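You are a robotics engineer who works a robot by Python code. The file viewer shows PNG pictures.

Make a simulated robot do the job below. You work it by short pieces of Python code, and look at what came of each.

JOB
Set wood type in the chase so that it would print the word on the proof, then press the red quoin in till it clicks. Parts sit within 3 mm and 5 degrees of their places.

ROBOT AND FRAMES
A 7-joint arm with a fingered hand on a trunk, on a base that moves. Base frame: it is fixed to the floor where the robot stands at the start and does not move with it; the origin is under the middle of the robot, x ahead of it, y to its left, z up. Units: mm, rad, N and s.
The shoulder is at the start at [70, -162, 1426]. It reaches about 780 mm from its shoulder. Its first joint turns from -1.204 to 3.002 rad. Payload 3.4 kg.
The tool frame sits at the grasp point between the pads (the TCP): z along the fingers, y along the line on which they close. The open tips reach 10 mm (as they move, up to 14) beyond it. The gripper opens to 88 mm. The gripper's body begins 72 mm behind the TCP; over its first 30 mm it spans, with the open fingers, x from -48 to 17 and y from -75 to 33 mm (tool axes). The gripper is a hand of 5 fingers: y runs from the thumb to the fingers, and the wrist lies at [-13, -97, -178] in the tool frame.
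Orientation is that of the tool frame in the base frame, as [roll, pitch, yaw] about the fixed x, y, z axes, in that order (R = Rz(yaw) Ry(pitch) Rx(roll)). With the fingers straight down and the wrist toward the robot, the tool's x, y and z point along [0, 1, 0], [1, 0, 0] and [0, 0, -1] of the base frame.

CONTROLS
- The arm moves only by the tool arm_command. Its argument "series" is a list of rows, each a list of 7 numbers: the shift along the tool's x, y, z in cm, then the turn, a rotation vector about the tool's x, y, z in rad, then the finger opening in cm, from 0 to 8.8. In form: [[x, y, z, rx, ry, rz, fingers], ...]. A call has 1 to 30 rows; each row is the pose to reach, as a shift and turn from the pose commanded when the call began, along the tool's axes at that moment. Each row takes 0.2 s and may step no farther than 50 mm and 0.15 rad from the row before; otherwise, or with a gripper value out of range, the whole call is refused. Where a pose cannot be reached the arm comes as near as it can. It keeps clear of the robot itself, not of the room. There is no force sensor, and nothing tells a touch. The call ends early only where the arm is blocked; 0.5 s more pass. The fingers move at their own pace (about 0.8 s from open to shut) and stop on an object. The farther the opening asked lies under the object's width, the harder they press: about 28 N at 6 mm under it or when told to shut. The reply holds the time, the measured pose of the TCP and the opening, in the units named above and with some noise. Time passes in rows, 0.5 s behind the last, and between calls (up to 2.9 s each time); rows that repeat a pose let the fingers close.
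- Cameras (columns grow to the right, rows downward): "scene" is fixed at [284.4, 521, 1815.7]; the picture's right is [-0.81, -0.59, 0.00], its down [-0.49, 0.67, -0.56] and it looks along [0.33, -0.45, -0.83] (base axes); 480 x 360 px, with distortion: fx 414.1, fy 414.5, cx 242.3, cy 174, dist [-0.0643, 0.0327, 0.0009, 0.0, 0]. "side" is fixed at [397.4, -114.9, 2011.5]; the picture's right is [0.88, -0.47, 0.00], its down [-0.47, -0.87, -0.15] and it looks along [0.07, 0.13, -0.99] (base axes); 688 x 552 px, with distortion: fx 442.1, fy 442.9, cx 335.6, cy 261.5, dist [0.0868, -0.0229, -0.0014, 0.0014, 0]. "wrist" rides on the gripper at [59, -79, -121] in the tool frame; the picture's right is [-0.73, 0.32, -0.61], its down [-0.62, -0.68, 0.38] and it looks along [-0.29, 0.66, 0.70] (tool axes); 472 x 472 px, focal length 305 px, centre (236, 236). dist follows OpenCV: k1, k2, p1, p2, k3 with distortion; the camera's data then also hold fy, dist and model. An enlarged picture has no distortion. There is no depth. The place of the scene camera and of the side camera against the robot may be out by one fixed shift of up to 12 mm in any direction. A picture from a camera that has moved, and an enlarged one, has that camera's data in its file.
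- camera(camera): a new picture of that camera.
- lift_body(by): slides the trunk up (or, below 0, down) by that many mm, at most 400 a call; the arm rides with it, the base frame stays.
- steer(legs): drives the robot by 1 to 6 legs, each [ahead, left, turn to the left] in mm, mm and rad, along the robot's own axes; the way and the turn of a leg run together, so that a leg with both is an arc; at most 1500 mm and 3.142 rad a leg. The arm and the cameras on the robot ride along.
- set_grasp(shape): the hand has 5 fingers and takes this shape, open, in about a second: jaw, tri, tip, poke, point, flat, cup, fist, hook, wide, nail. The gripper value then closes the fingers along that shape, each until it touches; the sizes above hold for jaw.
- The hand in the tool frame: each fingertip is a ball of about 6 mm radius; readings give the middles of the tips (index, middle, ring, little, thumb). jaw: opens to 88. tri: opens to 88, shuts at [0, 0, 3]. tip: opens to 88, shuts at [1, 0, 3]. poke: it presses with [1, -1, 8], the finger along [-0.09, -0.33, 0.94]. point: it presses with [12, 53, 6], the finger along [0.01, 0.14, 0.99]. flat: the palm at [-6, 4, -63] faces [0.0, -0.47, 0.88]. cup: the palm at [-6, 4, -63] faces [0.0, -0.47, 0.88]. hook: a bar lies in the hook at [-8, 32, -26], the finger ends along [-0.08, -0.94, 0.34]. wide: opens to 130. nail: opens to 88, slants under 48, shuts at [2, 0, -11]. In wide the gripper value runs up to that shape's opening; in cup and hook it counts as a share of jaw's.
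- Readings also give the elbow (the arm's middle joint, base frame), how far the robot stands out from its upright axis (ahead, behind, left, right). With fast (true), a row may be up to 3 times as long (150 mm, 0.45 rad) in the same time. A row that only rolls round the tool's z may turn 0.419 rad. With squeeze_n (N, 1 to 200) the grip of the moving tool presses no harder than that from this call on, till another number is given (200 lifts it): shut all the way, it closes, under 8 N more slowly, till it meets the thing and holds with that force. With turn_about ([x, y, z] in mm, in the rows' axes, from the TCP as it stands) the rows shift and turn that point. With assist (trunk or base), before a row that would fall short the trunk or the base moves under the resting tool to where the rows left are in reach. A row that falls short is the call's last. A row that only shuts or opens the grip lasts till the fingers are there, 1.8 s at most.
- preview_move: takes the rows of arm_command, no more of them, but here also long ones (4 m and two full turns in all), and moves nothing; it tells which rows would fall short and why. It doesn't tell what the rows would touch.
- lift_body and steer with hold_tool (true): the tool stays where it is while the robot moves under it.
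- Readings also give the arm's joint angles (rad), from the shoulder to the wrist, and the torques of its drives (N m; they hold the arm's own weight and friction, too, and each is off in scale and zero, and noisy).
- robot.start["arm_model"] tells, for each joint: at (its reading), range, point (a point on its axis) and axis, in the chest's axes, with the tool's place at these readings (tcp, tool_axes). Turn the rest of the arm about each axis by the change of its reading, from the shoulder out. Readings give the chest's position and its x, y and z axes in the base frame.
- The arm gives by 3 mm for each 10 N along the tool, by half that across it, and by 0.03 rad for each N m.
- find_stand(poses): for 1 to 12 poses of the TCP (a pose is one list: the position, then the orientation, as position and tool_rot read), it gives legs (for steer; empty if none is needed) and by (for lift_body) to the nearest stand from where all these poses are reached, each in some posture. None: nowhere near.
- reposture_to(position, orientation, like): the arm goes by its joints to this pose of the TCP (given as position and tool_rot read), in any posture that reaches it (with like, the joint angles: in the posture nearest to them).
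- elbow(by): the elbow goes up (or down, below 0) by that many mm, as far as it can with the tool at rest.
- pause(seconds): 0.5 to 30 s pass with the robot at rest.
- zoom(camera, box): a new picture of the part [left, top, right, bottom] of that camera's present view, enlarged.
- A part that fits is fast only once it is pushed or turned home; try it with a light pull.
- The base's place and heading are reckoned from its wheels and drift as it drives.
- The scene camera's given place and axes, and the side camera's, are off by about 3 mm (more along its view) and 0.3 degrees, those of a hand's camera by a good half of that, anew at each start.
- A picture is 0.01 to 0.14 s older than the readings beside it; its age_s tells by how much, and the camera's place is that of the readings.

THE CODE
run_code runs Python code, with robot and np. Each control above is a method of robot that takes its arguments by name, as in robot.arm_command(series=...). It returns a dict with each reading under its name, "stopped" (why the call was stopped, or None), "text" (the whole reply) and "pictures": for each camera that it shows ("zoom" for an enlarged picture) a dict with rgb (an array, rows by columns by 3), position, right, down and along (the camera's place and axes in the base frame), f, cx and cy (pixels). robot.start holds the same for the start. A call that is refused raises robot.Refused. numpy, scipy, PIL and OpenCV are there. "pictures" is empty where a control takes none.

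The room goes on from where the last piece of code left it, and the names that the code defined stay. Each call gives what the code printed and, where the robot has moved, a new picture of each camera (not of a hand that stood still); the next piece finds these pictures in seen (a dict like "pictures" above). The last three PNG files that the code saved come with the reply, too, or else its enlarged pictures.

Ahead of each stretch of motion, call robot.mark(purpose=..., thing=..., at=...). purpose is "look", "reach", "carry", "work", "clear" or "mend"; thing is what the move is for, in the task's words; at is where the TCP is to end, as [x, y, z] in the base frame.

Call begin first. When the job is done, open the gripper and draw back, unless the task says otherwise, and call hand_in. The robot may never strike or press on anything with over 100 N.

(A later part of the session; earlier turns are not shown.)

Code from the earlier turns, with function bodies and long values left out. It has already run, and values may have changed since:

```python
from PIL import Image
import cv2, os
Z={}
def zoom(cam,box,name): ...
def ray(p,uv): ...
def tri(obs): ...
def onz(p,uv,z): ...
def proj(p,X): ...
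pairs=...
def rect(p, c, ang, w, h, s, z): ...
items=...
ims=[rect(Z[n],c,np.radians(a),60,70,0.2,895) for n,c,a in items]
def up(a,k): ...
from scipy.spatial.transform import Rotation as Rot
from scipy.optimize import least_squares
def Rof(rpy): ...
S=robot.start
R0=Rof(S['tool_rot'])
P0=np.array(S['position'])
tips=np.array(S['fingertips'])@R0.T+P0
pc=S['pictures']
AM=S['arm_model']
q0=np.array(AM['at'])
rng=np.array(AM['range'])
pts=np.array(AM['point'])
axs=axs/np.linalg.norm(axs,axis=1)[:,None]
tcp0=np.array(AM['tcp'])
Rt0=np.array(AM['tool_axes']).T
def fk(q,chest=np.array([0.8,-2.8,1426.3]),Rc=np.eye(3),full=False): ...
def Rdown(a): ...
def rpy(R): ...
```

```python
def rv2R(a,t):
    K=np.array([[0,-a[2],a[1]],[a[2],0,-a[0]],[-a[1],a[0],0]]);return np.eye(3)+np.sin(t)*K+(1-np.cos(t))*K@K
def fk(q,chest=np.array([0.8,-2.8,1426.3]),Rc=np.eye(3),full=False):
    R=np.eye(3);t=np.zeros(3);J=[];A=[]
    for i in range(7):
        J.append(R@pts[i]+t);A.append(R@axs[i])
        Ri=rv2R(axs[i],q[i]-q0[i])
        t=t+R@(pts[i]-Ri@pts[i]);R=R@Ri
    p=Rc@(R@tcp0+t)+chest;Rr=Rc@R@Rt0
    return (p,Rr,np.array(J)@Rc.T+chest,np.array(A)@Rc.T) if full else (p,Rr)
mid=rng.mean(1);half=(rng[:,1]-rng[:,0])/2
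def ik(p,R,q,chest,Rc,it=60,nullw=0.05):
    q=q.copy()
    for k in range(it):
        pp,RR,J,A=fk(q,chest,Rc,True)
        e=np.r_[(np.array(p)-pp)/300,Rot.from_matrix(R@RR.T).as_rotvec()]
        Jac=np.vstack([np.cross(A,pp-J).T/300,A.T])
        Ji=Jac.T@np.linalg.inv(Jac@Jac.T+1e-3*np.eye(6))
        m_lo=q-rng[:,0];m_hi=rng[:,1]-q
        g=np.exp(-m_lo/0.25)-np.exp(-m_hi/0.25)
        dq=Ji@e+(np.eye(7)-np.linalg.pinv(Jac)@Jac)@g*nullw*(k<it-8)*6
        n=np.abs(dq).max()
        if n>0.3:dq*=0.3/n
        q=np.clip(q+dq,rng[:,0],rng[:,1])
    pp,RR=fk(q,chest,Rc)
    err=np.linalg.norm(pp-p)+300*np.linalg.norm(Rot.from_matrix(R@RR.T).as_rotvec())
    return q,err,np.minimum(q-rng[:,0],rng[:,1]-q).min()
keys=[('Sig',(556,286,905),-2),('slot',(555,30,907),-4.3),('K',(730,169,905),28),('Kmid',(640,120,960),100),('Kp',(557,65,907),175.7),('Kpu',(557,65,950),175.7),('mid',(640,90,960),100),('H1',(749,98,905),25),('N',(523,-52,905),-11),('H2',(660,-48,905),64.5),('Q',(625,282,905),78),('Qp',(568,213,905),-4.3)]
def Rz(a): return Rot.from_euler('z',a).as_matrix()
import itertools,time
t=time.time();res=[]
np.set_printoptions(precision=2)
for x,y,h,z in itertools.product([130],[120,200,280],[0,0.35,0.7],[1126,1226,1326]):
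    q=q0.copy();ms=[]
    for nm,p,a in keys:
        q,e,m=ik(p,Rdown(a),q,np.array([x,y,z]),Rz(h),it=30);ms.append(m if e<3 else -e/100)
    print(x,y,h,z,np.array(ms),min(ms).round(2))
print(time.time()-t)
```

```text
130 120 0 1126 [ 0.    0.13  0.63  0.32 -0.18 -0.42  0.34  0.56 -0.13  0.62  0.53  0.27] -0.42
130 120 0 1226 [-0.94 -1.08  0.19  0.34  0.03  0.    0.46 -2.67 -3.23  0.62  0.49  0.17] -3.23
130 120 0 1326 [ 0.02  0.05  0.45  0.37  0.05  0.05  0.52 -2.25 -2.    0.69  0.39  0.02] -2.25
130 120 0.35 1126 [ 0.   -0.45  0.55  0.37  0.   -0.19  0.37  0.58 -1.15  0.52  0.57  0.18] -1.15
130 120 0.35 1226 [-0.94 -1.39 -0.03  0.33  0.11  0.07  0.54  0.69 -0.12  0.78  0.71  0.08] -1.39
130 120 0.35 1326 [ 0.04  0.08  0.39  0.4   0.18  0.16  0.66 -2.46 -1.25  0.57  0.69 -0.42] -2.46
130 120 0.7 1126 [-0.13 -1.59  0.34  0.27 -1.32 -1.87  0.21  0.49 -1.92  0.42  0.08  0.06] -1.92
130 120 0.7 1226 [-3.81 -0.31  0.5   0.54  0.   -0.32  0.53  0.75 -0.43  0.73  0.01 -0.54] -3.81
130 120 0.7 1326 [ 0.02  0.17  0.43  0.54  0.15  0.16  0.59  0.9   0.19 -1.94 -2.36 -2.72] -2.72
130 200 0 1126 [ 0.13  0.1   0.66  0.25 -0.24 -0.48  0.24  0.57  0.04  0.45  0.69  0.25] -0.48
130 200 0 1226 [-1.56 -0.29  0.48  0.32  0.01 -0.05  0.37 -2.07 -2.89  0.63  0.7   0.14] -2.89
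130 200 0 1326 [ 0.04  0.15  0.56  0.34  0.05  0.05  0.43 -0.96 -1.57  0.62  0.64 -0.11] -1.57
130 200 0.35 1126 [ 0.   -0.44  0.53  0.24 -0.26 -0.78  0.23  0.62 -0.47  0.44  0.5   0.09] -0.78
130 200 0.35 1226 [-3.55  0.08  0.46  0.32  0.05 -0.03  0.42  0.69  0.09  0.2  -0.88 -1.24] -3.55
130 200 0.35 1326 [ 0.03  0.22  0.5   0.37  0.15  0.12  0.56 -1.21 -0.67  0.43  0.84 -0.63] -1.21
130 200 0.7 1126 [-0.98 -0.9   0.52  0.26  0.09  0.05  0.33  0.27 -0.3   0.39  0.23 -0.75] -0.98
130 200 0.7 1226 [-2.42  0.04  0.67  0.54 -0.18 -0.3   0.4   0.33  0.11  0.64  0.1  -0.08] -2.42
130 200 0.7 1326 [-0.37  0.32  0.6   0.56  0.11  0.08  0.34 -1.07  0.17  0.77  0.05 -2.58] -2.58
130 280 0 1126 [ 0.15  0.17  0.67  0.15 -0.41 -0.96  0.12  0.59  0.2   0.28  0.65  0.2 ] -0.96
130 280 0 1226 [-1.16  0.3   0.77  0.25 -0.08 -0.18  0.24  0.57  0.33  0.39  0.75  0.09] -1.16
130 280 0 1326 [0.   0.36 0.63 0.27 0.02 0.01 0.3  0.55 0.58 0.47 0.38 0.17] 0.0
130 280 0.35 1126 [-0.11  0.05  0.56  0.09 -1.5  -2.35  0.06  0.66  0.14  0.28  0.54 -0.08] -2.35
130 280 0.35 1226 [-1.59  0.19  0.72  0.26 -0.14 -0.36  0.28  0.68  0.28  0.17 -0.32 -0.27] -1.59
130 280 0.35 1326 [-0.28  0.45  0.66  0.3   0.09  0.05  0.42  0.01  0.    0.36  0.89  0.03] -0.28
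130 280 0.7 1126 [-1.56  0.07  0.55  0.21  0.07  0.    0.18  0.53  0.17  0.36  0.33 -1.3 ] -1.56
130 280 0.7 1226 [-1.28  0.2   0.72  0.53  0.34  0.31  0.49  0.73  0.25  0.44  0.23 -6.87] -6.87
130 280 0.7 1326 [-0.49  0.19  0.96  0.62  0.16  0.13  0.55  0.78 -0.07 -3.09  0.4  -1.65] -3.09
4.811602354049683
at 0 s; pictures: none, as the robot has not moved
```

```python
def track(keys,chest,Rc,q,verbose=False):
    # start from q's own pose
    p,R=fk(q,chest,Rc);a=np.degrees(np.arctan2(R[1,1],R[0,1]));out=[];qs=[]
    for nm,pk,ak in keys:
        pk=np.array(pk,float);n=int(max(np.linalg.norm(pk-p)/40,abs(ak-a)/8,1))+1;mm=9;mx=0
        for i in range(1,n+1):
            qn,e,m=ik(p+(pk-p)*i/n,Rdown(a+(ak-a)*i/n),q,chest,Rc,it=11,nullw=0.03)
            mx=max(mx,np.abs(qn-q).max());q=qn
            mm=min(mm,m if e<3 else -e/100)
        p,a=pk,ak;out.append((mm,mx));qs.append(q)
        if verbose: print(nm,q,round(mm,2),round(mx,2),fk(q,chest,Rc,True)[2][3].round())
    return np.array(out),qs
keys=[('up',(556,250,1000),-2),('Sig',(556,286,905),-2),('slot',(555,30,917),-4.3),('K',(730,169,905),28),('Kmid',(640,120,960),100),('Kp',(557,65,907),175.7),('Kpu',(557,65,950),175.7),('H1',(749,98,905),25),('H1p',(560,100,907),-4.3),('N',(523,-52,905),-11),('Np',(562,140,907),-4.3),('H2',(660,-48,905),64.5),('H2p',(565,180,907),-4.3),('Q',(625,282,905),78),('Qp',(568,213,905),-4.3)]
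t=time.time();res=[]
for x,y,h,z in itertools.product([140],[150,250,350],[-0.2,0,0.3,0.6],[1226,1300,1380]):
    o,qs=track(keys,np.array([x,y,z]),Rz(h),q0.copy())
    print(x,y,h,z,o[1:,0],o[1:,0].min().round(2),o[1:,1].max().round(2))
print(time.time()-t)
```

```text
140 150 -0.2 1226 [ 0.01  0.12  0.29  0.31 -0.1  -0.15 -0.1   0.11  0.13  0.08 -1.02 -0.4   0.23  0.03] -1.02 0.65
140 150 -0.2 1300 [ 0.04  0.13  0.31  0.35 -0.09 -0.06  0.    0.11  0.13  0.07 -0.44  0.05  0.18 -0.09] -0.44 0.79
140 150 -0.2 1380 [  0.08   0.17   0.09   0.23  -0.7   -0.19 -19.91 -20.26 -21.21 -21.33 -21.43 -20.69 -22.28 -22.07] -22.28 1.22
140 150 0 1226 [ 0.17  0.16  0.24  0.41  0.02  0.    0.03  0.    0.03  0.   -1.73 -1.07 -0.79  0.  ] -1.73 0.58
140 150 0 1300 [ 0.13  0.12  0.3   0.31  0.05  0.05 -2.29 -3.83 -2.93 -2.3  -6.64 -4.33 -5.83 -5.3 ] -6.64 1.16
140 150 0 1380 [ 0.07  0.13  0.3   0.18  0.04  0.05 -1.3  -2.74 -1.49 -1.11 -5.34 -2.39 -5.69 -5.05] -5.69 0.92
140 150 0.3 1226 [ 0.12  0.02  0.14  0.39  0.06  0.03  0.07 -0.54 -0.28 -0.49  0.11 -0.32 -0.11 -0.12] -0.54 0.64
140 150 0.3 1300 [ 0.06  0.02  0.23 -1.19  0.18  0.14 -1.07 -0.07  0.01 -0.37 -1.13 -0.44  0.03 -0.4 ] -1.19 0.46
140 150 0.3 1380 [-0.22  0.06  0.32  0.03  0.19  0.22  0.01  0.09  0.13  0.03  0.2  -0.11  0.08 -0.29] -0.29 0.26
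140 150 0.6 1226 [ 0.02 -0.49  0.03  0.54  0.01 -0.35 -0.08 -0.53 -0.56 -1.13 -0.08 -1.13 -0.34 -0.49] -1.13 0.96
140 150 0.6 1300 [-0.19 -0.28  0.22  0.17  0.17  0.08  0.13 -0.23  0.02 -0.75  0.05 -1.42 -0.76 -1.13] -1.42 0.57
140 150 0.6 1380 [-1.78 -0.56  0.32  0.07  0.23  0.28  0.31  0.08  0.12  0.01  0.18 -2.47 -2.3  -2.68] -2.68 0.98
140 250 -0.2 1226 [ 0.18  0.2   0.33  0.22 -0.17 -0.19 -0.2   0.12  0.27  0.11 -1.92 -1.2  -0.67  0.  ] -1.92 0.9
140 250 -0.2 1300 [ 0.1   0.16  0.24  0.26 -0.13 -0.08 -0.1   0.25  0.3   0.15 -0.72  0.   -0.57  0.01] -0.72 1.03
140 250 -0.2 1380 [ -0.05   0.16   0.42   0.26  -0.58  -0.11  -0.78 -19.39 -20.54 -20.49 -21.13 -21.3  -21.28 -21.21] -21.3 1.38
140 250 0 1226 [ 0.11  0.15  0.31  0.3  -0.03 -0.07 -0.03  0.14  0.19  0.03  0.24 -0.2   0.09 -0.11] -0.2 0.68
140 250 0 1300 [ 0.04  0.11  0.34 -0.94  0.07  0.04 -0.72 -1.16  0.31  0.12 -0.74 -0.12 -0.53 -0.07] -1.16 0.55
140 250 0 1380 [-0.56  0.07  0.46  0.27  0.02  0.04  0.05 -1.79 -1.42 -1.81 -1.78 -2.13 -2.33 -2.23] -2.33 0.81
140 250 0.3 1226 [ 0.01  0.02  0.19  0.37 -0.05 -0.14 -0.04  0.07  0.07 -0.05  0.12 -0.59  0.   -0.5 ] -0.59 0.6
140 250 0.3 1300 [-0.4   0.01  0.36 -1.49  0.11  0.05 -1.22 -0.21  0.26  0.1   0.06 -0.13  0.08 -0.48] -1.49 1.16
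140 250 0.3 1380 [-0.98  0.03  0.58  0.45  0.09  0.09  0.05 -1.1  -0.77 -1.37 -1.12 -1.69 -1.5  -1.75] -1.75 0.86
140 250 0.6 1226 [-1.51 -0.49  0.14  0.41 -0.49 -1.11 -0.84  0.    0.02 -0.18  0.04 -0.31  0.   -1.01] -1.51 0.52
140 250 0.6 1300 [-1.77 -0.66  0.31  0.5   0.1  -0.04  0.03  0.2   0.22  0.15 -0.7  -5.17 -4.89 -5.39] -5.39 0.99
140 250 0.6 1380 [-0.93  0.03  0.53  0.52  0.13  0.1   0.13 -0.4   0.   -0.82 -0.33 -1.13 -0.96 -1.42] -1.42 0.76
140 350 -0.2 1226 [ 0.07  0.19  0.44  0.07 -0.51 -0.48 -0.74  0.19  0.4   0.3   0.02  0.17  0.29  0.11] -0.74 0.69
140 350 -0.2 1300 [  0.01   0.17   0.35   0.1   -0.51  -0.25 -19.76 -19.67 -19.59 -17.96 -13.39 -10.41 -10.16 -10.77] -19.76 0.8
140 350 -0.2 1380 [  0.04   0.25   0.53   0.02  -1.18  -0.45  -1.51 -19.76 -19.77 -19.74 -21.13 -20.94 -21.26 -20.74] -21.26 1.18
140 350 0 1226 [ 0.    0.12  0.45  0.13 -0.23 -0.33 -0.32  0.16  0.31  0.25  0.21  0.15  0.25  0.06] -0.33 0.72
140 350 0 1300 [ -0.33   0.1    0.41   0.18  -0.14  -0.1   -0.15  -2.54  -2.29  -2.26  -2.2  -19.32 -20.52 -20.2 ] -20.52 1.06
140 350 0 1380 [ 0.02  0.23  0.8   0.15 -0.29  0.   -0.89 -0.95 -0.62 -1.19 -0.77 -0.13  0.46  0.3 ] -1.19 1.04
140 350 0.3 1226 [-0.74  0.    0.37  0.15 -0.43 -1.14 -0.89  0.19  0.23  0.13  0.22  0.1   0.13  0.08] -1.14 0.8
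140 350 0.3 1300 [-0.67  0.05  0.53  0.21 -0.18 -0.2  -0.08  0.37  0.41  0.32  0.16  0.27  0.31  0.17] -0.67 1.69
140 350 0.3 1380 [  0.04   0.24   0.77   0.26   0.     0.03   0.04  -0.2    0.03  -0.68  -0.44 -20.51 -15.77  -9.05] -20.51 1.1
140 350 0.6 1226 [-1.29 -0.32  0.37  0.38  0.07  0.15  0.14  0.18  0.24  0.09  0.2   0.04  0.06  0.01] -1.29 0.5
140 350 0.6 1300 [-0.1   0.06  0.21  0.    0.06  0.02 -0.51  0.15  0.3  -0.11  0.14 -0.78 -1.91 -1.62] -1.91 1.13
140 350 0.6 1380 [ 0.11  0.09  0.22  0.47  0.16  0.15  0.14  0.14 -0.54 -0.09 -0.48  0.14  0.47  0.42] -0.54 0.77
30.55877423286438
at 0 s; pictures: none, as the robot has not moved
```

```python
o,qs=track(keys,np.array([140,250,1300]),Rz(0),q0.copy(),True)
print(rng.T)
o,qs=track(keys,np.array([140,350,1300]),Rz(0.3),q0.copy(),True)
```

```text
up [ 1.61  0.34 -2.11  2.19  0.68 -1.41  2.12] -0.66 0.36 [ 510.   13. 1297.]
Sig [ 1.44  0.12 -2.27  1.91  0.55 -1.31  2.26] 0.04 0.11 [ 514.   76. 1242.]
slot [ 1.4   1.06 -2.23  2.13  0.21 -0.98  1.82] 0.11 0.15 [ 376. -166. 1255.]
K [ 1.45  0.44 -2.22  1.28  0.97 -0.33  0.97] 0.34 0.27 [ 495.  -18. 1249.]
Kmid [ 1.59  0.61 -2.25  1.28 -0.5   0.84  1.43] -0.94 0.51 [ 475.  -68. 1287.]
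Kp [ 1.48  0.5  -2.28  1.26 -0.93  1.34  0.57] 0.07 0.1 [ 488.  -38. 1257.]
Kpu [ 1.6   0.54 -2.3   1.38 -0.9   1.37  0.61] 0.04 0.06 [ 486.  -49. 1290.]
H1 [ 1.6   0.37 -2.57  1.17 -0.48 -0.01  2.71] -0.72 0.2 [ 504.   -6. 1285.]
H1p [ 1.38  0.81 -2.23  2.12  0.24 -1.15  1.97] -1.16 0.55 [ 432. -116. 1239.]
N [ 1.25  1.32 -2.11  2.1   0.13 -0.85  1.76] 0.31 0.14 [ 302. -201. 1255.]
Np [ 1.15  0.76 -1.93  2.1   0.27 -1.29  1.81] 0.12 0.12 [ 427. -102. 1193.]
H2 [ 1.47  0.81 -2.41  1.01 -0.08  0.72  1.3 ] -0.74 0.51 [ 434. -118. 1256.]
H2p [ 1.27  0.58 -2.07  2.06  0.34 -1.33  1.97] -0.12 0.25 [ 466.  -57. 1208.]
Q [ 1.65  0.12 -2.57  1.42  0.69  0.2   1.01] -0.53 0.21 [ 519.   71. 1300.]
Qp [ 1.1   0.53 -1.85  2.    0.32 -1.41  1.82] -0.07 0.2 [ 456.  -41. 1167.]
[[-1.15 -0.4  -2.57  0.03 -2.86 -1.41 -3.  ]
 [ 2.97  2.57  2.57  2.51  2.86  1.41  3.  ]]
up [ 0.43  1.15 -0.88  2.51  0.38 -1.41  1.48] -0.93 0.34 [ 408.  -18. 1175.]
Sig [ 0.54  0.97 -1.28  2.23  0.12 -1.41  1.64] -0.67 0.21 [ 427.   22. 1137.]
slot [ 0.36  1.69 -1.37  2.04 -0.08 -0.58  1.97] 0.05 0.14 [ 347.  -76. 1311.]
K [ 0.81  1.14 -1.28  1.45  1.13 -0.5   0.27] 0.53 0.31 [ 445.   -2. 1200.]
Kmid [ 0.84  1.27 -1.18  1.32  2.14 -1.2  -1.67] 0.21 0.32 [ 429.  -26. 1231.]
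Kp [ 1.38  1.15 -2.13  1.37  1.99 -1.41 -2.72] -0.18 0.15 [ 470.    1. 1258.]
Kpu [ 1.63  1.2  -2.31  1.47  2.03 -1.41 -2.68] -0.2 0.14 [ 463.   -8. 1290.]
H1 [ 1.3   1.15 -2.03  1.24  1.93 -0.23 -0.27] -0.08 0.39 [ 468.    1. 1249.]
H1p [ 0.83  1.53 -1.76  2.15  0.04 -0.83  1.85] 0.37 1.03 [ 369.  -67. 1270.]
N [ 0.77  1.77 -1.89  1.88 -0.35 -0.43  2.27] 0.41 0.15 [ 316.  -84. 1319.]
Np [ 0.74  1.44 -1.63  2.2   0.08 -0.98  1.82] 0.32 0.13 [ 387.  -56. 1248.]
H2 [ 0.73  1.18 -1.25  0.54  2.54 -1.19 -1.89] 0.16 1.69 [ 432.  -13. 1200.]
H2p [ 0.42  1.31 -1.23  2.22  0.14 -1.14  1.7 ] 0.27 1.45 [ 390.  -43. 1208.]
Q [ 1.06  1.09 -1.66  1.68  1.73 -0.51 -0.74] 0.31 0.34 [ 470.   14. 1217.]
Qp [ 0.51  1.2  -1.28  2.22  0.15 -1.24  1.69] 0.17 0.38 [ 406.  -25. 1186.]
at 0 s; pictures: none, as the robot has not moved
```

```python
def row_from(P,R,p,Rt,w):
    return list((R.T@(np.array(p,float)-P))/10)+list(Rot.from_matrix(R.T@Rt).as_rotvec())+[w/10]
def emul(keys,x,y,h,z):
    rows=[]
    for nm,p,a in keys:
        pp=Rz(-h)@(np.array(p,float)-[x,y,0])+[0,0,1426-z]
        rows.append(row_from(P0,R0,pp,Rz(-h)@Rdown(a),70))
    return robot.preview_move(series=rows)
keys=[('up',(540,200,1030),-2),('Sig',(556,286,905),-2),('slot',(555,30,917),-4.3),('K',(730,169,905),28),('Kmid',(640,120,950),100),('Kp',(557,65,907),175.7),('Kpu',(557,65,950),175.7),('mid',(640,90,950),100),('H1',(749,98,905),25),('H1p',(560,100,917),-4.3),('N',(523,-52,905),-11),('Np',(562,140,917),-4.3),('H2',(660,-48,905),64.5),('H2p',(565,180,917),-4.3),('Q',(625,282,905),78),('Qp',(568,213,905),-4.3)]
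r=emul(keys,130,250,0.3,1326);print({k:v for k,v in r.items() if k!='pictures'})
r=emul(keys,130,250,0.0,1326);print(r['text'])
```

```text
{'stopped': None, 'text': 'every row is in reach\nfingertips at the last pose, as now bent (base frame): [[455.0, -177.0, 1004.0], [450.0, -190.0, 1003.0], [445.0, -203.0, 1006.0], [439.0, -215.0, 1022.0], [361.0, -145.0, 1005.0]]', 'every row is in reach': '', 'fingertips at the last pose, as now bent (base frame)': [[455.0, -177.0, 1004.0], [450.0, -190.0, 1003.0], [445.0, -203.0, 1006.0], [439.0, -215.0, 1022.0], [361.0, -145.0, 1005.0]]}
would fall short: row 10 (row 10: joint 3 at its end (1 is at the shoulder); short by 185.0 mm and 0.506 rad; another posture of the arm reaches the last pose; with assist the robot looks for a place from which the rows are in reach)
fingertips at the last pose, as now bent (base frame): [[487.0, -34.0, 1003.0], [487.0, -48.0, 1002.0], [486.0, -62.0, 1005.0], [483.0, -75.0, 1021.0], [388.0, -32.0, 1004.0]]
at 0 s; pictures: scene, wrist, side
```

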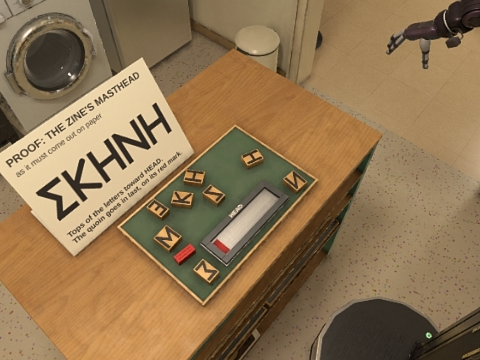

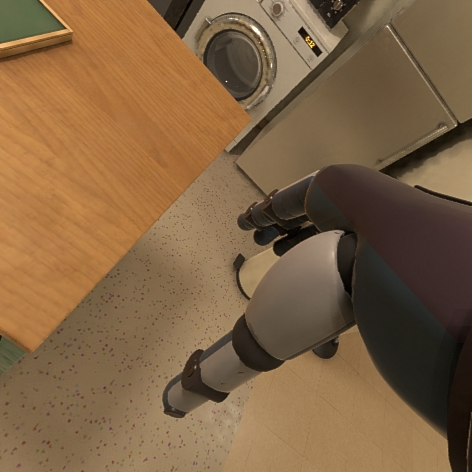

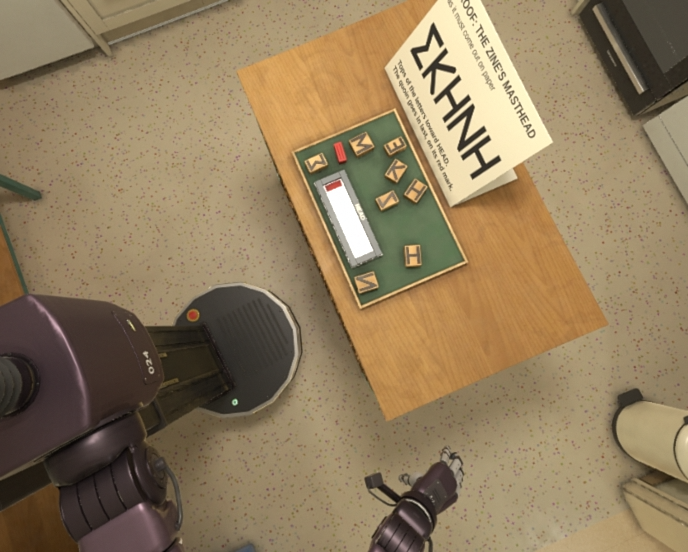

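```python
import re
t=time.time()
for x,h in itertools.product([90,140],[0.15,0.3,0.45,0.6]):
    for z in [1276,1326,1376]:
        o=[]
        for y in [180,230,280,330,380]:
            tx=emul(keys,x,y,h,z)['text'].split('\n')[0]
            if tx.startswith('every'): o.append('OK')
            else:
                m=re.search(r'row (\d+): ([^(;]*).*?short by ([\d.]+)',tx);o.append(f"{keys[int(m.group(1))-1][0]}:{m.group(2)[:8]}:{float(m.group(3)):.0f}" if m else tx[:40])
        print(x,h,z,o)
    if time.time()-t>200: break
print(time.time()-t)
```

```text
90 0.15 1276 ['H2:joint 3 :69', 'H2:joint 3 :80', 'H2:joint 3 :92', 'Kpu:joint 3,:23', 'Kp:joint 5,:80']
90 0.15 1326 ['H1p:joint 3 :183', 'H1p:joint 3 :175', 'K:joint 3 :8', 'Kp:joint 3,:40', 'Kp:joint 5,:91']
90 0.15 1376 ['K:joint 3 :7', 'K:joint 3 :11', 'Kp:joint 3,:55', 'Kp:joint 5,:88', 'Kmid:the arm :36']
90 0.3 1276 ['H2:joint 3 :66', 'H2:joint 3 :78', 'H1p:joint 3 :175', 'Kpu:joint 3,:12', 'Kp:joint 3,:64']
90 0.3 1326 ['H1:joint 3 :8', 'OK', 'OK', 'H2:the arm :17', 'Kp:joint 5,:68']
90 0.3 1376 ['OK', 'OK', 'H2:the arm :13', 'H2:the arm :32', 'Kp:joint 6 :96']
90 0.45 1276 ['Q:joint 3 :6', 'OK', 'up:joint 4 :6', 'up:joint 4 :5', 'Kp:joint 3,:52']
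90 0.45 1326 ['OK', 'OK', 'OK', 'H2:the arm :14', 'mid:joint 3,:59']
90 0.45 1376 ['OK', 'OK', 'H2:the arm :10', 'H2:the arm :31', 'Kp:joint 3,:76']
90 0.6 1276 ['H2:the arm :66', 'up:joint 6 :31', 'up:joint 4 :20', 'up:joint 4 :15', 'Kp:joint 3,:60']
90 0.6 1326 ['OK', 'H2:joint 3 :83', 'H2:the arm :100', 'H2:joint 3 :114', 'mid:joint 3,:55']
90 0.6 1376 ['H2:the arm :67', 'H2:the arm :89', 'H2:joint 7 :101', 'H2:the arm :33', 'Kp:joint 6 :76']
140 0.15 1276 ['H2:joint 3 :55', 'H2:joint 3 :67', 'up:joint 4,:36', 'up:joint 4,:32', 'up:joint 4,:15']
140 0.15 1326 ['OK', 'OK', 'OK', 'OK', 'H2:the arm :17']
140 0.15 1376 ['OK', 'OK', 'OK', 'H2:the arm :12', 'H2:the arm :32']
140 0.3 1276 ['H2:joint 3 :55', 'up:joint 4,:60', 'up:joint 4,:59', 'up:joint 4 :45', 'up:joint 4 :28']
140 0.3 1326 ['OK', 'OK', 'up:joint 4,:22', 'up:joint 4,:20', 'up:joint 4 :8']
140 0.3 1376 ['OK', 'OK', 'OK', 'H2:the arm :7', 'H2:the arm :29']
140 0.45 1276 ['up:joint 4,:64', 'up:joint 4,:69', 'up:joint 4 :60', 'up:joint 4 :51', 'up:joint 4 :36']
140 0.45 1326 ['OK', 'up:joint 4 :35', 'up:joint 4,:38', 'up:joint 4 :31', 'up:joint 4 :18']
140 0.45 1376 ['up:joint 3,:12', 'up:joint 3,:13', 'up:joint 6 :18', 'H2:joint 7 :104', 'H2:the arm :31']
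140 0.6 1276 ['up:joint 4,:79', 'up:joint 4 :70', 'up:joint 4 :65', 'up:joint 4 :59', 'up:joint 4 :51']
140 0.6 1326 ['up:joint 4 :39', 'up:joint 4,:50', 'up:joint 4 :47', 'up:joint 4 :40', 'up:joint 4 :27']
140 0.6 1376 ['up:joint 3,:24', 'up:joint 3,:21', 'up:joint 4,:11', 'up:joint 4 :4', 'H2:the arm :35']
91.53223419189453
at 0 s; pictures: scene, wrist, side
```

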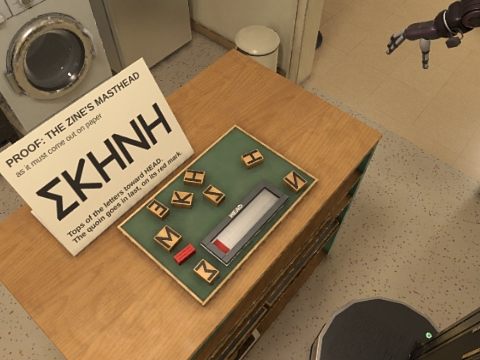

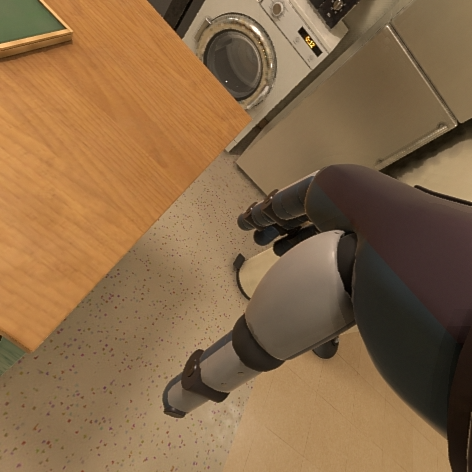

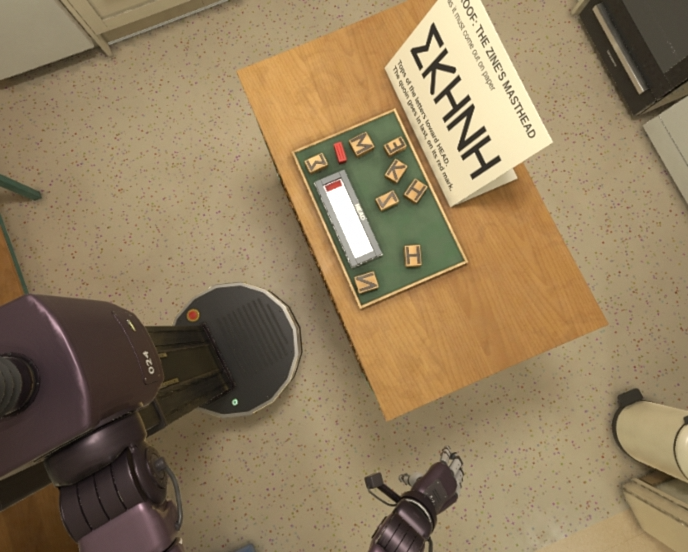

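```python
from scipy.ndimage import map_coordinates,gaussian_filter1d
zoom('scene',[160,160,240,220],'c6');zoom('scene',[175,245,255,305],'c7')
def adj(p,d):
    # d: shift(3, base axes), rotvec(3)
    q=dict(p);R=Rot.from_rotvec(d[3:6]).as_matrix()
    q['position']=np.array(p['position'])+d[:3]
    for k in('right','down','along'):q[k]=R@np.array(p[k])
    return q
def corners(x,y,a,L,W,z):
    u=np.array([np.cos(a),np.sin(a)]);v=np.array([-u[1],u[0]])
    return np.array([[*(np.array([x,y])+sx*L/2*u+sy*W/2*v),z] for sx,sy in((1,1),(-1,1),(-1,-1),(1,-1))])
def edge_pts(p,A,B,rad=4,n=12,trim=0.12,thr=6):
    # strongest colour edge near the projected segment
    img=p['rgb'].astype(float);H,W=img.shape[:2]
    ts=np.linspace(trim,1-trim,n);uv=proj(p,A+ts[:,None]*(B-A))
    d=uv[-1]-uv[0];ln=np.linalg.norm(d)
    if ln<4:return np.zeros((0,2))
    d/=ln;nr=np.array([-d[1],d[0]]);s=np.arange(-rad-2,rad+2.01,0.25);out=[]
    hw=max(0.5,min(3,ln/n/2))
    for c in uv:
        if not(rad+4<c[0]<W-rad-4 and rad+4<c[1]<H-rad-4):continue
        G=c+s[:,None,None]*nr+np.linspace(-hw,hw,5)[None,:,None]*d-0.5
        pr=np.stack([map_coordinates(img[...,k],[G[...,1],G[...,0]],order=1).mean(1) for k in range(3)],1)
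        g=np.linalg.norm(gaussian_filter1d(pr,2.5,axis=0,order=1),axis=1)*4
        g2=g[8:-8];i=g2.argmax()
        if i==0 or i==len(g2)-1 or g2[i]<thr:continue
        o=0.5*(g2[i-1]-g2[i+1])/(g2[i-1]-2*g2[i]+g2[i+1])
        out.append(c+(s[8+i]+0.25*o)*nr)
    return np.array(out).reshape(-1,2)
def line_res(p,A,B,uv):
    a,b=proj(p,np.array([A,B]));d=(b-a)/np.linalg.norm(b-a);return (uv-a)@np.array([-d[1],d[0]])
# first: corner based adjustment
man={ # corners in order (+u+v),(-u+v),(-u-v),(+u-v)
'Sig':dict(s1=[(162,166),(59,212),(89,278),(195,231)],c2=[(232,263),(319,332),(371,276),(283,207)]),
'K':dict(s2=[(361,172),(299,262),(366,305),(431,214)],c1=[(165,201),(271,213),(283,149),(182,139)]),
}
def order(k):
    v=pairs[k];best=None
    for sh in range(4):
        Xs=[tri([(Z[v[i][0]],v[i][1]),(Z[v[(i+sh)%4][2]],v[(i+sh)%4][3])]) for i in range(4)];e=np.mean([x[1][0] for x in Xs])
        if best is None or e<best[0]:best=(e,sh,Xs)
    return [(best[2][i][0],v[i][0],v[i][1],v[(i+best[1])%4][2],v[(i+best[1])%4][3]) for i in range(4)]
pairs['K']=[('s2',(361,172),'c1',(182,139)),('s2',(431,214),'c1',(283,149)),('s2',(366,305),'c1',(271,213)),('s2',(299,262),'c1',(165,201))]
M0=dict(Sig=[556,286,np.radians(-2),33.3],K=[730,169,np.radians(27.5),35.5],H1=[749,98,np.radians(25),38],H2=[660.5,-47.7,np.radians(64.5),38],N=[523,-52,np.radians(-11),40.6],Q=[625.5,282,np.radians(78.5),19.5],ch=[561.4,118.3,np.radians(-4.3)],L=[51.3],LQ=[51],zt=[894],zq=[894],zf=[874],chd=[53,212,16,887,878],side=[0]*6,scene=[0]*6,wrist=[0]*6,shift=[0]*3)
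def pack(M):return np.concatenate([np.array(v,float) for v in M.values()])
def unpack(x,M):
    o={};i=0
    for k,v in M.items():o[k]=x[i:i+len(v)];i+=len(v)
    return o
def cam(M,n):
    p=Z[n]
    if n[0]=='w':
        Rt=p['Rt'];return adj(p,np.r_[Rt@M['wrist'][:3],Rt@M['wrist'][3:]])
    d=np.array(M['side' if n[0]=='s' else 'scene']).copy();d[:3]+=M['shift'];return adj(p,d)
def box(M,k,z=None):
    if k=='chase_in':return corners(*M['ch'],M['chd'][0],M['chd'][1],M['chd'][3] if z is None else z)
    if k=='chase_out':return corners(*M['ch'],M['chd'][0]+2*M['chd'][2],M['chd'][1]+2*M['chd'][2],M['chd'][3] if z is None else z)
    x,y,a,w=M[k]
    return corners(x,y,a,M['LQ'][0] if k=='Q' else M['L'][0],w,(M['zq'][0] if k=='Q' else M['zt'][0]) if z is None else z)
cobs=[]
for k in pairs:
    C=box(M0,k)
    for X,n1,u1,n2,u2 in order(k):
        i=np.linalg.norm(C[:,:2]-X[:2],axis=1).argmin();cobs+=[(k,i,'t',n1,u1),(k,i,'t',n2,u2)]
for k,n,uv in [('Sig','c2',(320,349)),('Q','c2',(157,243)),('K','c1',(273,234)),('H1','c1',(333,119)),('H2','c3',(94,158)),('N','c3',(354,291)),('Sig','s1',(94,295)),('K','s2',(364,322)),('H1','s2',(481,442)),('Q','s1',(265,234))]:
    i=np.linalg.norm(proj(Z[n],box(M0,k,874))-uv,axis=1).argmin();cobs.append((k,i,'b',n,uv))
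cobs.append(('chase_in',3,'bed','c5',((1436-960)/2,160/2)))
def prior(M):
    r=[]
    for c in('side','scene'):r+=list(M[c][:3]/3)+list(M[c][3:]/0.005)
    r+=list(M['wrist'][:3]/1.7)+list(M['wrist'][3:]/0.003)+list(M['shift']/7)
    return np.array(r)
def f(x):
    M=unpack(x,M0);cs={n:cam(M,n) for n in set(o[3] for o in cobs)};r=[]
    for k,i,t,n,uv in cobs:
        r+=list(proj(cs[n],box(M,k,{'t':None,'b':M['zf'][0],'bed':M['chd'][4]}[t])[i])[0]-uv)
    return np.r_[np.array(r)/1.2,prior(M)]
s=least_squares(f,pack(M0),loss='soft_l1',x_scale='jac');M1=unpack(s.x,M0)
np.set_printoptions(precision=3)
for k,v in M1.items():print(k,v)
print(np.sqrt(np.mean(s.fun**2)))
```

```text
c6 (358, 480, 3) 2471.3 493.2 83.5
c7 (358, 480, 3) 2443.3 402.1 -419.3
Sig [552.234 279.557  -0.05   33.159]
K [724.786 163.533   0.499  35.685]
H1 [742.929  92.978   0.461  37.334]
H2 [654.27  -50.749   1.126  37.863]
N [518.672 -55.017  -0.188  40.119]
Q [621.141 275.755   1.355  18.981]
ch [557.122 113.197  -0.082]
L [50.264]
LQ [50.95]
zt [904.499]
zq [904.036]
zf [884.682]
chd [ 51.404 209.801  15.552 901.47  890.559]
side [ 1.174 -0.405 -2.699 -0.001  0.     0.   ]
scene [-1.174  0.406  2.699 -0.008  0.004 -0.002]
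wrist [ 0. -0.  0. -0. -0. -0.]
shift [-0.  0. -0.]
0.918023908750792
at 0 s; pictures: 155_zoom.png, 156_zoom.png
```

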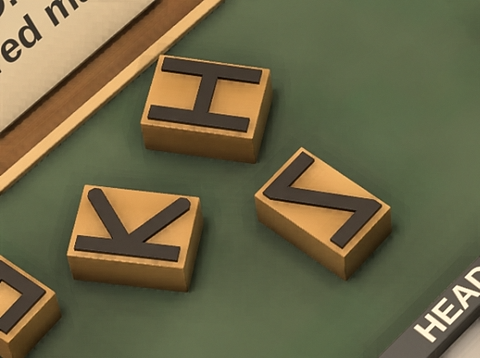

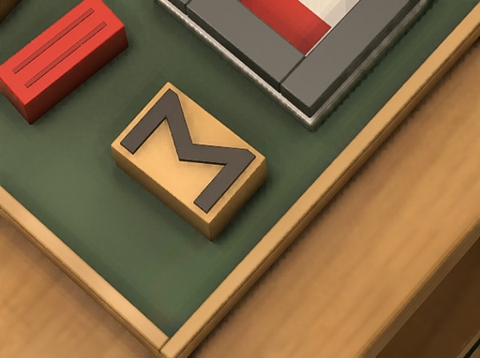

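```python
def segs(M,k):
    C=box(M,k);return [(C[i],C[(i+1)%4]) for i in range(4)]
def collect(M,views,rad=3):
    E=[]
    for n,ks in views.items():
        p=cam(M,n)
        for k in ks:
            for i,(A,B) in enumerate(segs(M,k)):
                uv=edge_pts(p,A,B,rad=rad,n=40 if np.linalg.norm(A-B)>100 else 12,trim=0.05 if np.linalg.norm(A-B)>100 else 0.12)
                if len(uv)>=4:E.append((n,k,i,uv))
    return E
def eres(M,E):
    cs={n:cam(M,n) for n in set(e[0] for e in E)};bs={k:box(M,k) for k in set(e[1] for e in E)}
    return [line_res(cs[n],bs[k][i],bs[k][(i+1)%4],uv) for n,k,i,uv in E]
def draw(M,n,ks,E=(),k=2,crop=None):
    p=cam(M,n);im=up(p['rgb'],k).copy()
    for kk in ks:
        uv=proj(p,box(M,kk))*k-0.5
        cv2.polylines(im,[np.round(uv*16).astype(np.int32)],True,(0,255,255),1,cv2.LINE_AA,4)
    for e in E:
        if e[0]==n:
            for u in e[3]:cv2.circle(im,tuple(np.round(u*k-0.5).astype(int)),1,(255,0,255),-1)
    return im
CH=['chase_in','chase_out']
views=dict(s1=['Sig','Q','K']+CH,s2=['K','H1'],s3=['H2','N']+CH,s4=CH,s5=CH,c1=['K','H1'],c6=['K','H1'],c2=['Sig','Q']+CH,c7=['Sig'],c3=['H2','N']+CH,c4=CH,c5=CH)
M=M1
for it in range(2):
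    E=collect(M,views)
    def f2(x):
        Mx=unpack(x,M0);return np.r_[np.concatenate(eres(Mx,E))/1.5,f(x)[:-21]*0.5,prior(Mx)]
    s=least_squares(f2,pack(M),loss='soft_l1',f_scale=0.7,x_scale='jac');M=unpack(s.x,M0)
for k,v in M.items():print(k,v)
for e,r in zip(E,eres(M,E)):
    if 'chase' in e[1] or abs(np.median(r))>0.5:print(e[:3],len(r),np.median(r).round(2),r.std().round(2))
M2=M
Image.fromarray(draw(M,'s1',views['s1'],E)).save('r1.png')
Image.fromarray(np.hstack([draw(M,'c4',CH,E),draw(M,'c5',CH+['N'],E)])).save('r2.png')
```

```text
Sig [551.691 281.203  -0.045  33.485]
K [722.005 165.978   0.501  35.473]
H1 [739.887  96.505   0.469  37.028]
H2 [651.913 -45.198   1.13   37.146]
N [518.015 -49.143  -0.191  39.839]
Q [619.662 277.497   1.365  19.367]
ch [555.586 117.124  -0.085]
L [50.125]
LQ [49.985]
zt [917.905]
zq [917.851]
zf [899.404]
chd [ 50.519 206.361  15.89  916.479 906.348]
side [ 2.549 -0.266 -4.972  0.005  0.    -0.   ]
scene [-2.549  0.265  4.969 -0.009  0.    -0.004]
wrist [ 0. -0. -0. -0. -0. -0.]
shift [0.005 0.002 0.002]
('s1', 'Sig', 1) 12 -0.56 0.08
('s1', 'Sig', 3) 12 0.69 0.03
('s1', 'chase_in', 0) 12 0.5 0.14
('s1', 'chase_in', 1) 17 -0.67 0.02
('s1', 'chase_in', 3) 22 -1.24 0.03
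('s1', 'chase_out', 0) 12 -1.56 0.12
('s1', 'chase_out', 1) 16 0.79 0.03
('s1', 'chase_out', 3) 21 0.35 0.07
('s2', 'H1', 2) 12 1.66 0.1
('s3', 'N', 2) 4 1.15 0.14
('s3', 'chase_in', 1) 20 -0.82 0.03
('s3', 'chase_in', 2) 12 0.94 0.04
('s3', 'chase_in', 3) 15 -1.16 0.04
('s3', 'chase_out', 1) 17 0.68 0.04
('s3', 'chase_out', 2) 12 -0.81 0.08
('s3', 'chase_out', 3) 15 0.56 0.06
('s4', 'chase_in', 0) 12 0.44 0.15
('s4', 'chase_in', 1) 37 -0.71 0.02
('s4', 'chase_in', 3) 40 -1.17 0.06
('s4', 'chase_out', 0) 12 -1.54 0.1
('s4', 'chase_out', 1) 34 0.81 0.04
('s4', 'chase_out', 3) 36 0.5 0.34
('s5', 'chase_in', 1) 35 -0.83 0.05
('s5', 'chase_in', 2) 12 0.65 0.04
('s5', 'chase_in', 3) 30 -1.1 0.03
('s5', 'chase_out', 1) 34 0.68 0.03
('s5', 'chase_out', 2) 11 -1.03 0.11
('s5', 'chase_out', 3) 24 0.58 0.06
('c1', 'H1', 2) 12 -0.7 0.02
('c6', 'H1', 2) 12 -0.75 0.04
('c2', 'chase_in', 0) 12 1.39 0.3
('c2', 'chase_in', 1) 8 0.67 0.51
('c2', 'chase_in', 3) 13 1.4 0.11
('c2', 'chase_out', 0) 12 -0.21 0.07
('c2', 'chase_out', 1) 6 -0.6 0.07
('c2', 'chase_out', 3) 12 -0.55 0.53
('c3', 'H2', 2) 12 -0.98 0.02
('c3', 'chase_in', 1) 5 0.33 0.06
('c3', 'chase_in', 2) 12 0.26 0.15
('c3', 'chase_in', 3) 15 1.46 0.15
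('c3', 'chase_out', 1) 5 -0.36 0.1
('c3', 'chase_out', 2) 11 0.05 0.18
('c3', 'chase_out', 3) 16 -0.44 0.1
('c4', 'chase_in', 0) 12 1.43 0.35
('c4', 'chase_in', 1) 32 0.71 0.33
('c4', 'chase_in', 3) 25 1.75 0.19
('c4', 'chase_out', 0) 12 -0.65 0.11
('c4', 'chase_out', 1) 27 -0.6 0.27
('c4', 'chase_out', 3) 18 -0.77 0.48
('c5', 'chase_in', 1) 27 0.55 0.09
('c5', 'chase_in', 2) 12 -0.03 0.15
('c5', 'chase_in', 3) 30 1.51 0.27
('c5', 'chase_out', 1) 24 -0.45 0.16
('c5', 'chase_out', 2) 10 -0.41 0.26
('c5', 'chase_out', 3) 20 -0.56 0.47
at 0 s; pictures: r1.png, r2.png
```

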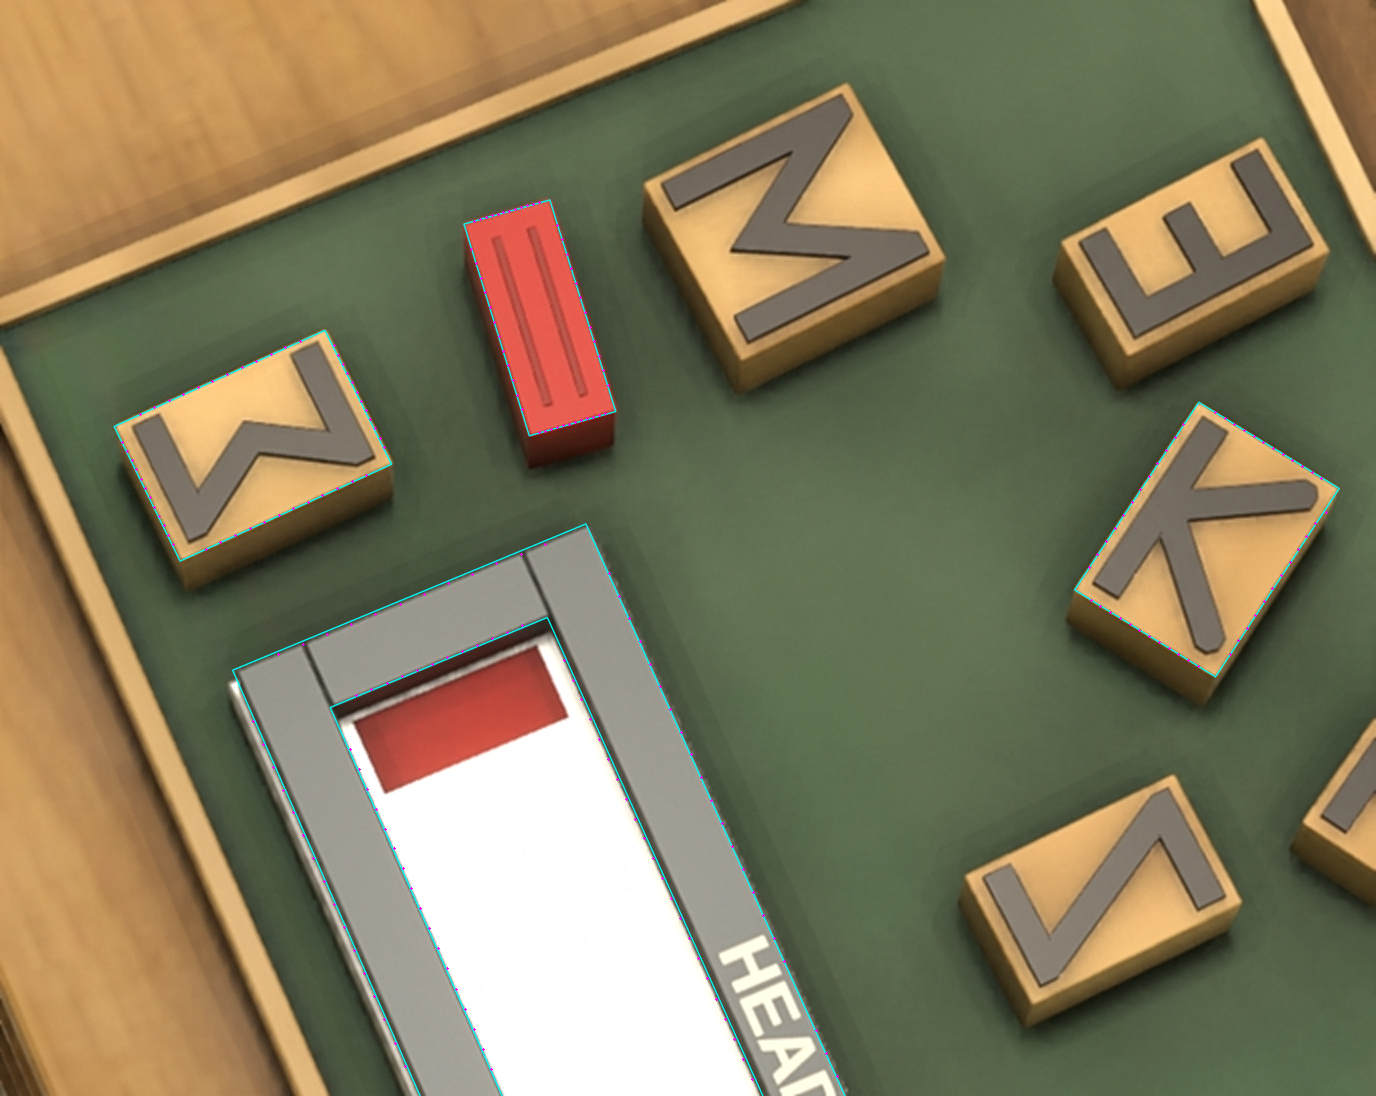

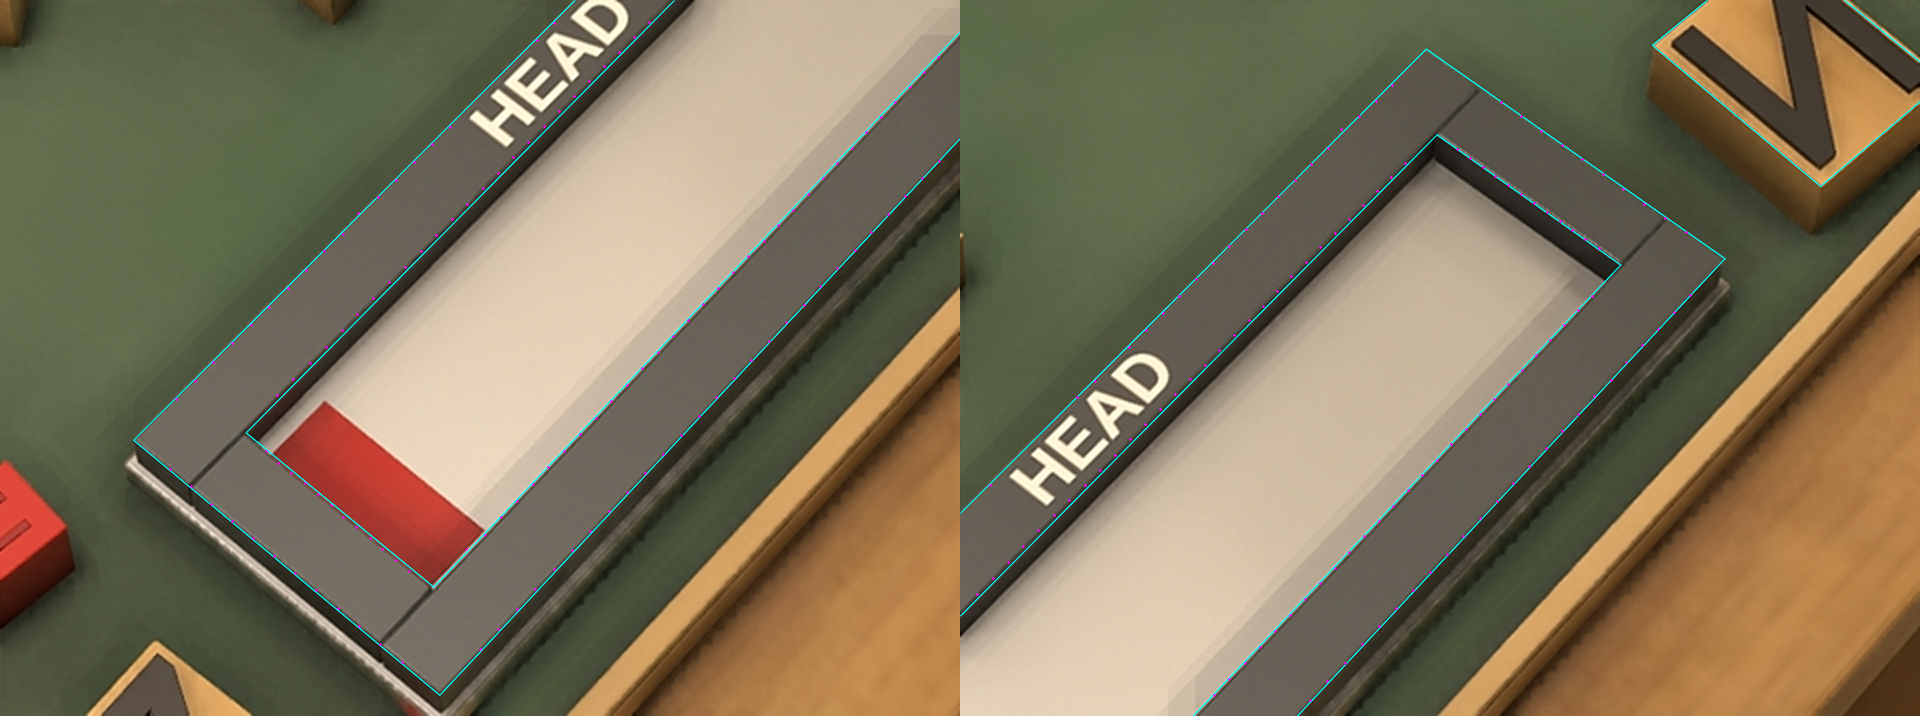

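```python
last=None
def show(r,keys_=('position','tool_rot','width','fingertips','joint angles','robot x, y, heading','chest position','stopped')):
    global last
    last=r
    for k in keys_:
        if k in r:print(k,r[k])
wn=0
def keepw(p,r,name=None):
    global wn
    p=dict(p);p['Rt']=Rof(r['tool_rot']);p['P']=np.array(r['position']);p['tips']=np.array(r['fingertips'])
    if name is None: wn+=1;name=f'wr{wn}'
    Z[name]=p;return name
def wshot(name=None):
    r=robot.camera(camera='wrist')
    return keepw(r['pictures']['wrist'],r if 'position' in r else last,name),r
robot.mark(purpose='reach',thing='type Σ',at=[648,-80,1056])
r=robot.steer(legs=[[151,197,0.27]]);show(r)
n,r=wshot();print(n,r.keys())
r=robot.lift_body(by=-66);show(r)
r=robot.set_grasp(shape='tri');show(r)
n,r=wshot();print(n,r['text'])
```

```text
position [644.7, -79.2, 1122.8]
tool_rot [-3.141, -0.002, 1.848]
width 87.7
fingertips [[5.2, 49.1, 2.5], [-8.9, 50.3, 2.8], [-23.4, 50.2, -0.1], [-35.6, 48.5, -17.2], [0.0, -49.5, 1.0]]
joint angles [-0.122, 1.583, -0.337, 1.827, 1.119, -0.522, 0.524]
robot x, y, heading [115.5, 204.1, 0.278]
chest position [118.6, 207.6, 1426.6]
stopped None
wr1 dict_keys(['stopped', 'text', 'taken', 'pictures'])
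position [643.4, -81.5, 1056.4]
tool_rot [-3.141, -0.002, 1.848]
width 87.7
fingertips [[5.2, 49.1, 2.5], [-8.9, 50.3, 2.8], [-23.4, 50.2, -0.1], [-35.6, 48.5, -17.2], [0.0, -49.5, 1.0]]
joint angles [-0.148, 1.585, -0.311, 1.827, 1.121, -0.522, 0.524]
robot x, y, heading [115.5, 204.2, 0.278]
chest position [119.2, 207.4, 1360.5]
stopped None
position [643.2, -81.6, 1056.1]
tool_rot [-3.141, -0.002, 1.848]
width 86.2
fingertips [[7.0, 48.8, 2.1], [-7.0, 50.2, 3.2], [-20.7, -5.2, -43.5], [-30.6, -8.1, -45.5], [0.0, -49.5, 1.0]]
joint angles [-0.148, 1.585, -0.312, 1.827, 1.121, -0.522, 0.525]
robot x, y, heading [115.5, 204.2, 0.278]
chest position [119.3, 207.3, 1360.5]
stopped None
wr2 taken
at 5 s; pictures: scene, wrist, side
```

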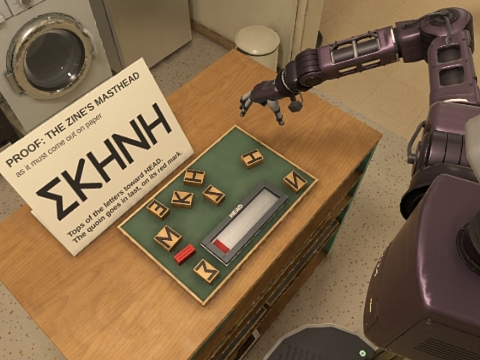

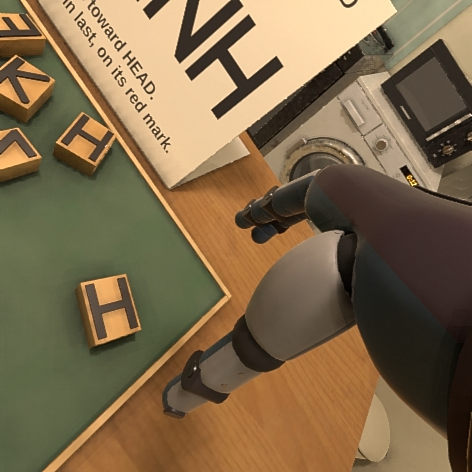

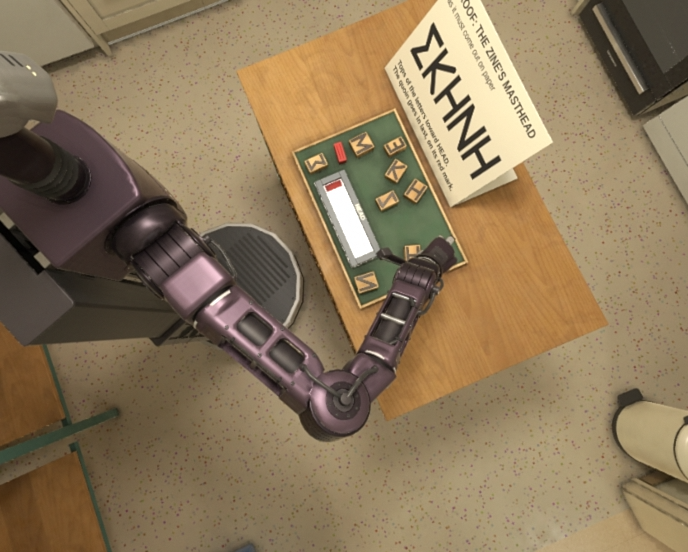

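```python
def wzoom(box,name=None):
    r=robot.zoom(camera='wrist',box=box);return keepw(r['pictures']['zoom'],last,name)
a=wzoom([0,20,170,190]);b=wzoom([50,250,170,370]);print(a,b)
M0['yaw']=[0.0];M=dict(M2);M['yaw']=np.array([0.])
piv=np.array([560,120,0.])
def cam(M,n):
    p=Z[n]
    if n[0]=='w':
        Rt=p['Rt'];q=adj(p,np.r_[Rt@M['wrist'][:3],Rt@M['wrist'][3:]])
        return adj(q,p['corr']) if 'corr' in p else q
    d=np.array(M['side' if n[0]=='s' else 'scene']).copy();q=adj(p,d)
    R=Rz(M['yaw'][0]);q['position']=R@(q['position']-piv)+piv+M['shift']
    for k in('right','down','along'):q[k]=R@q[k]
    return q
def prior(M):
    r=[]
    for c in('side','scene'):r+=list(M[c][:3]/3)+list(M[c][3:]/0.005)
    r+=list(M['wrist'][:3]/1.2)+list(M['wrist'][3:]/0.002)+list(M['shift']/np.array([15,15,7]))+[M['yaw'][0]/0.02]
    return np.array(r)
for k in ['H2','H1','K']:print(k,proj(cam(M,'wr2'),box(M,k)).round(1).tolist(),proj(cam(M,'wr1'),box(M,k)).round(1).tolist())
Image.fromarray(np.hstack([draw(M,'wr1',['H1','H2','K']),draw(M,'wr2',['H1','H2','K'])])).save('r1.png')
Image.fromarray(np.hstack([draw(M,a,['H1','H2','K']),draw(M,b,['H1','H2','K'])])).save('r2.png')
```

```text
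wr3 wr4
H2 [[73.1, 274.1], [87.8, 336.1], [134.0, 321.6], [118.9, 266.1]] [[57.9, 293.4], [69.5, 345.9], [110.2, 332.9], [98.2, 285.0]]
H1 [[76.4, 105.6], [49.7, 135.2], [89.4, 158.9], [111.2, 128.5]] [[63.8, 143.1], [39.7, 172.0], [74.4, 190.9], [94.8, 161.7]]
K [[10.2, 48.2], [-24.0, 74.9], [21.5, 101.9], [49.6, 74.0]] [[6.1, 95.8], [-23.5, 123.0], [15.4, 143.8], [40.4, 116.1]]
at 5 s; pictures: r1.png, r2.png
```

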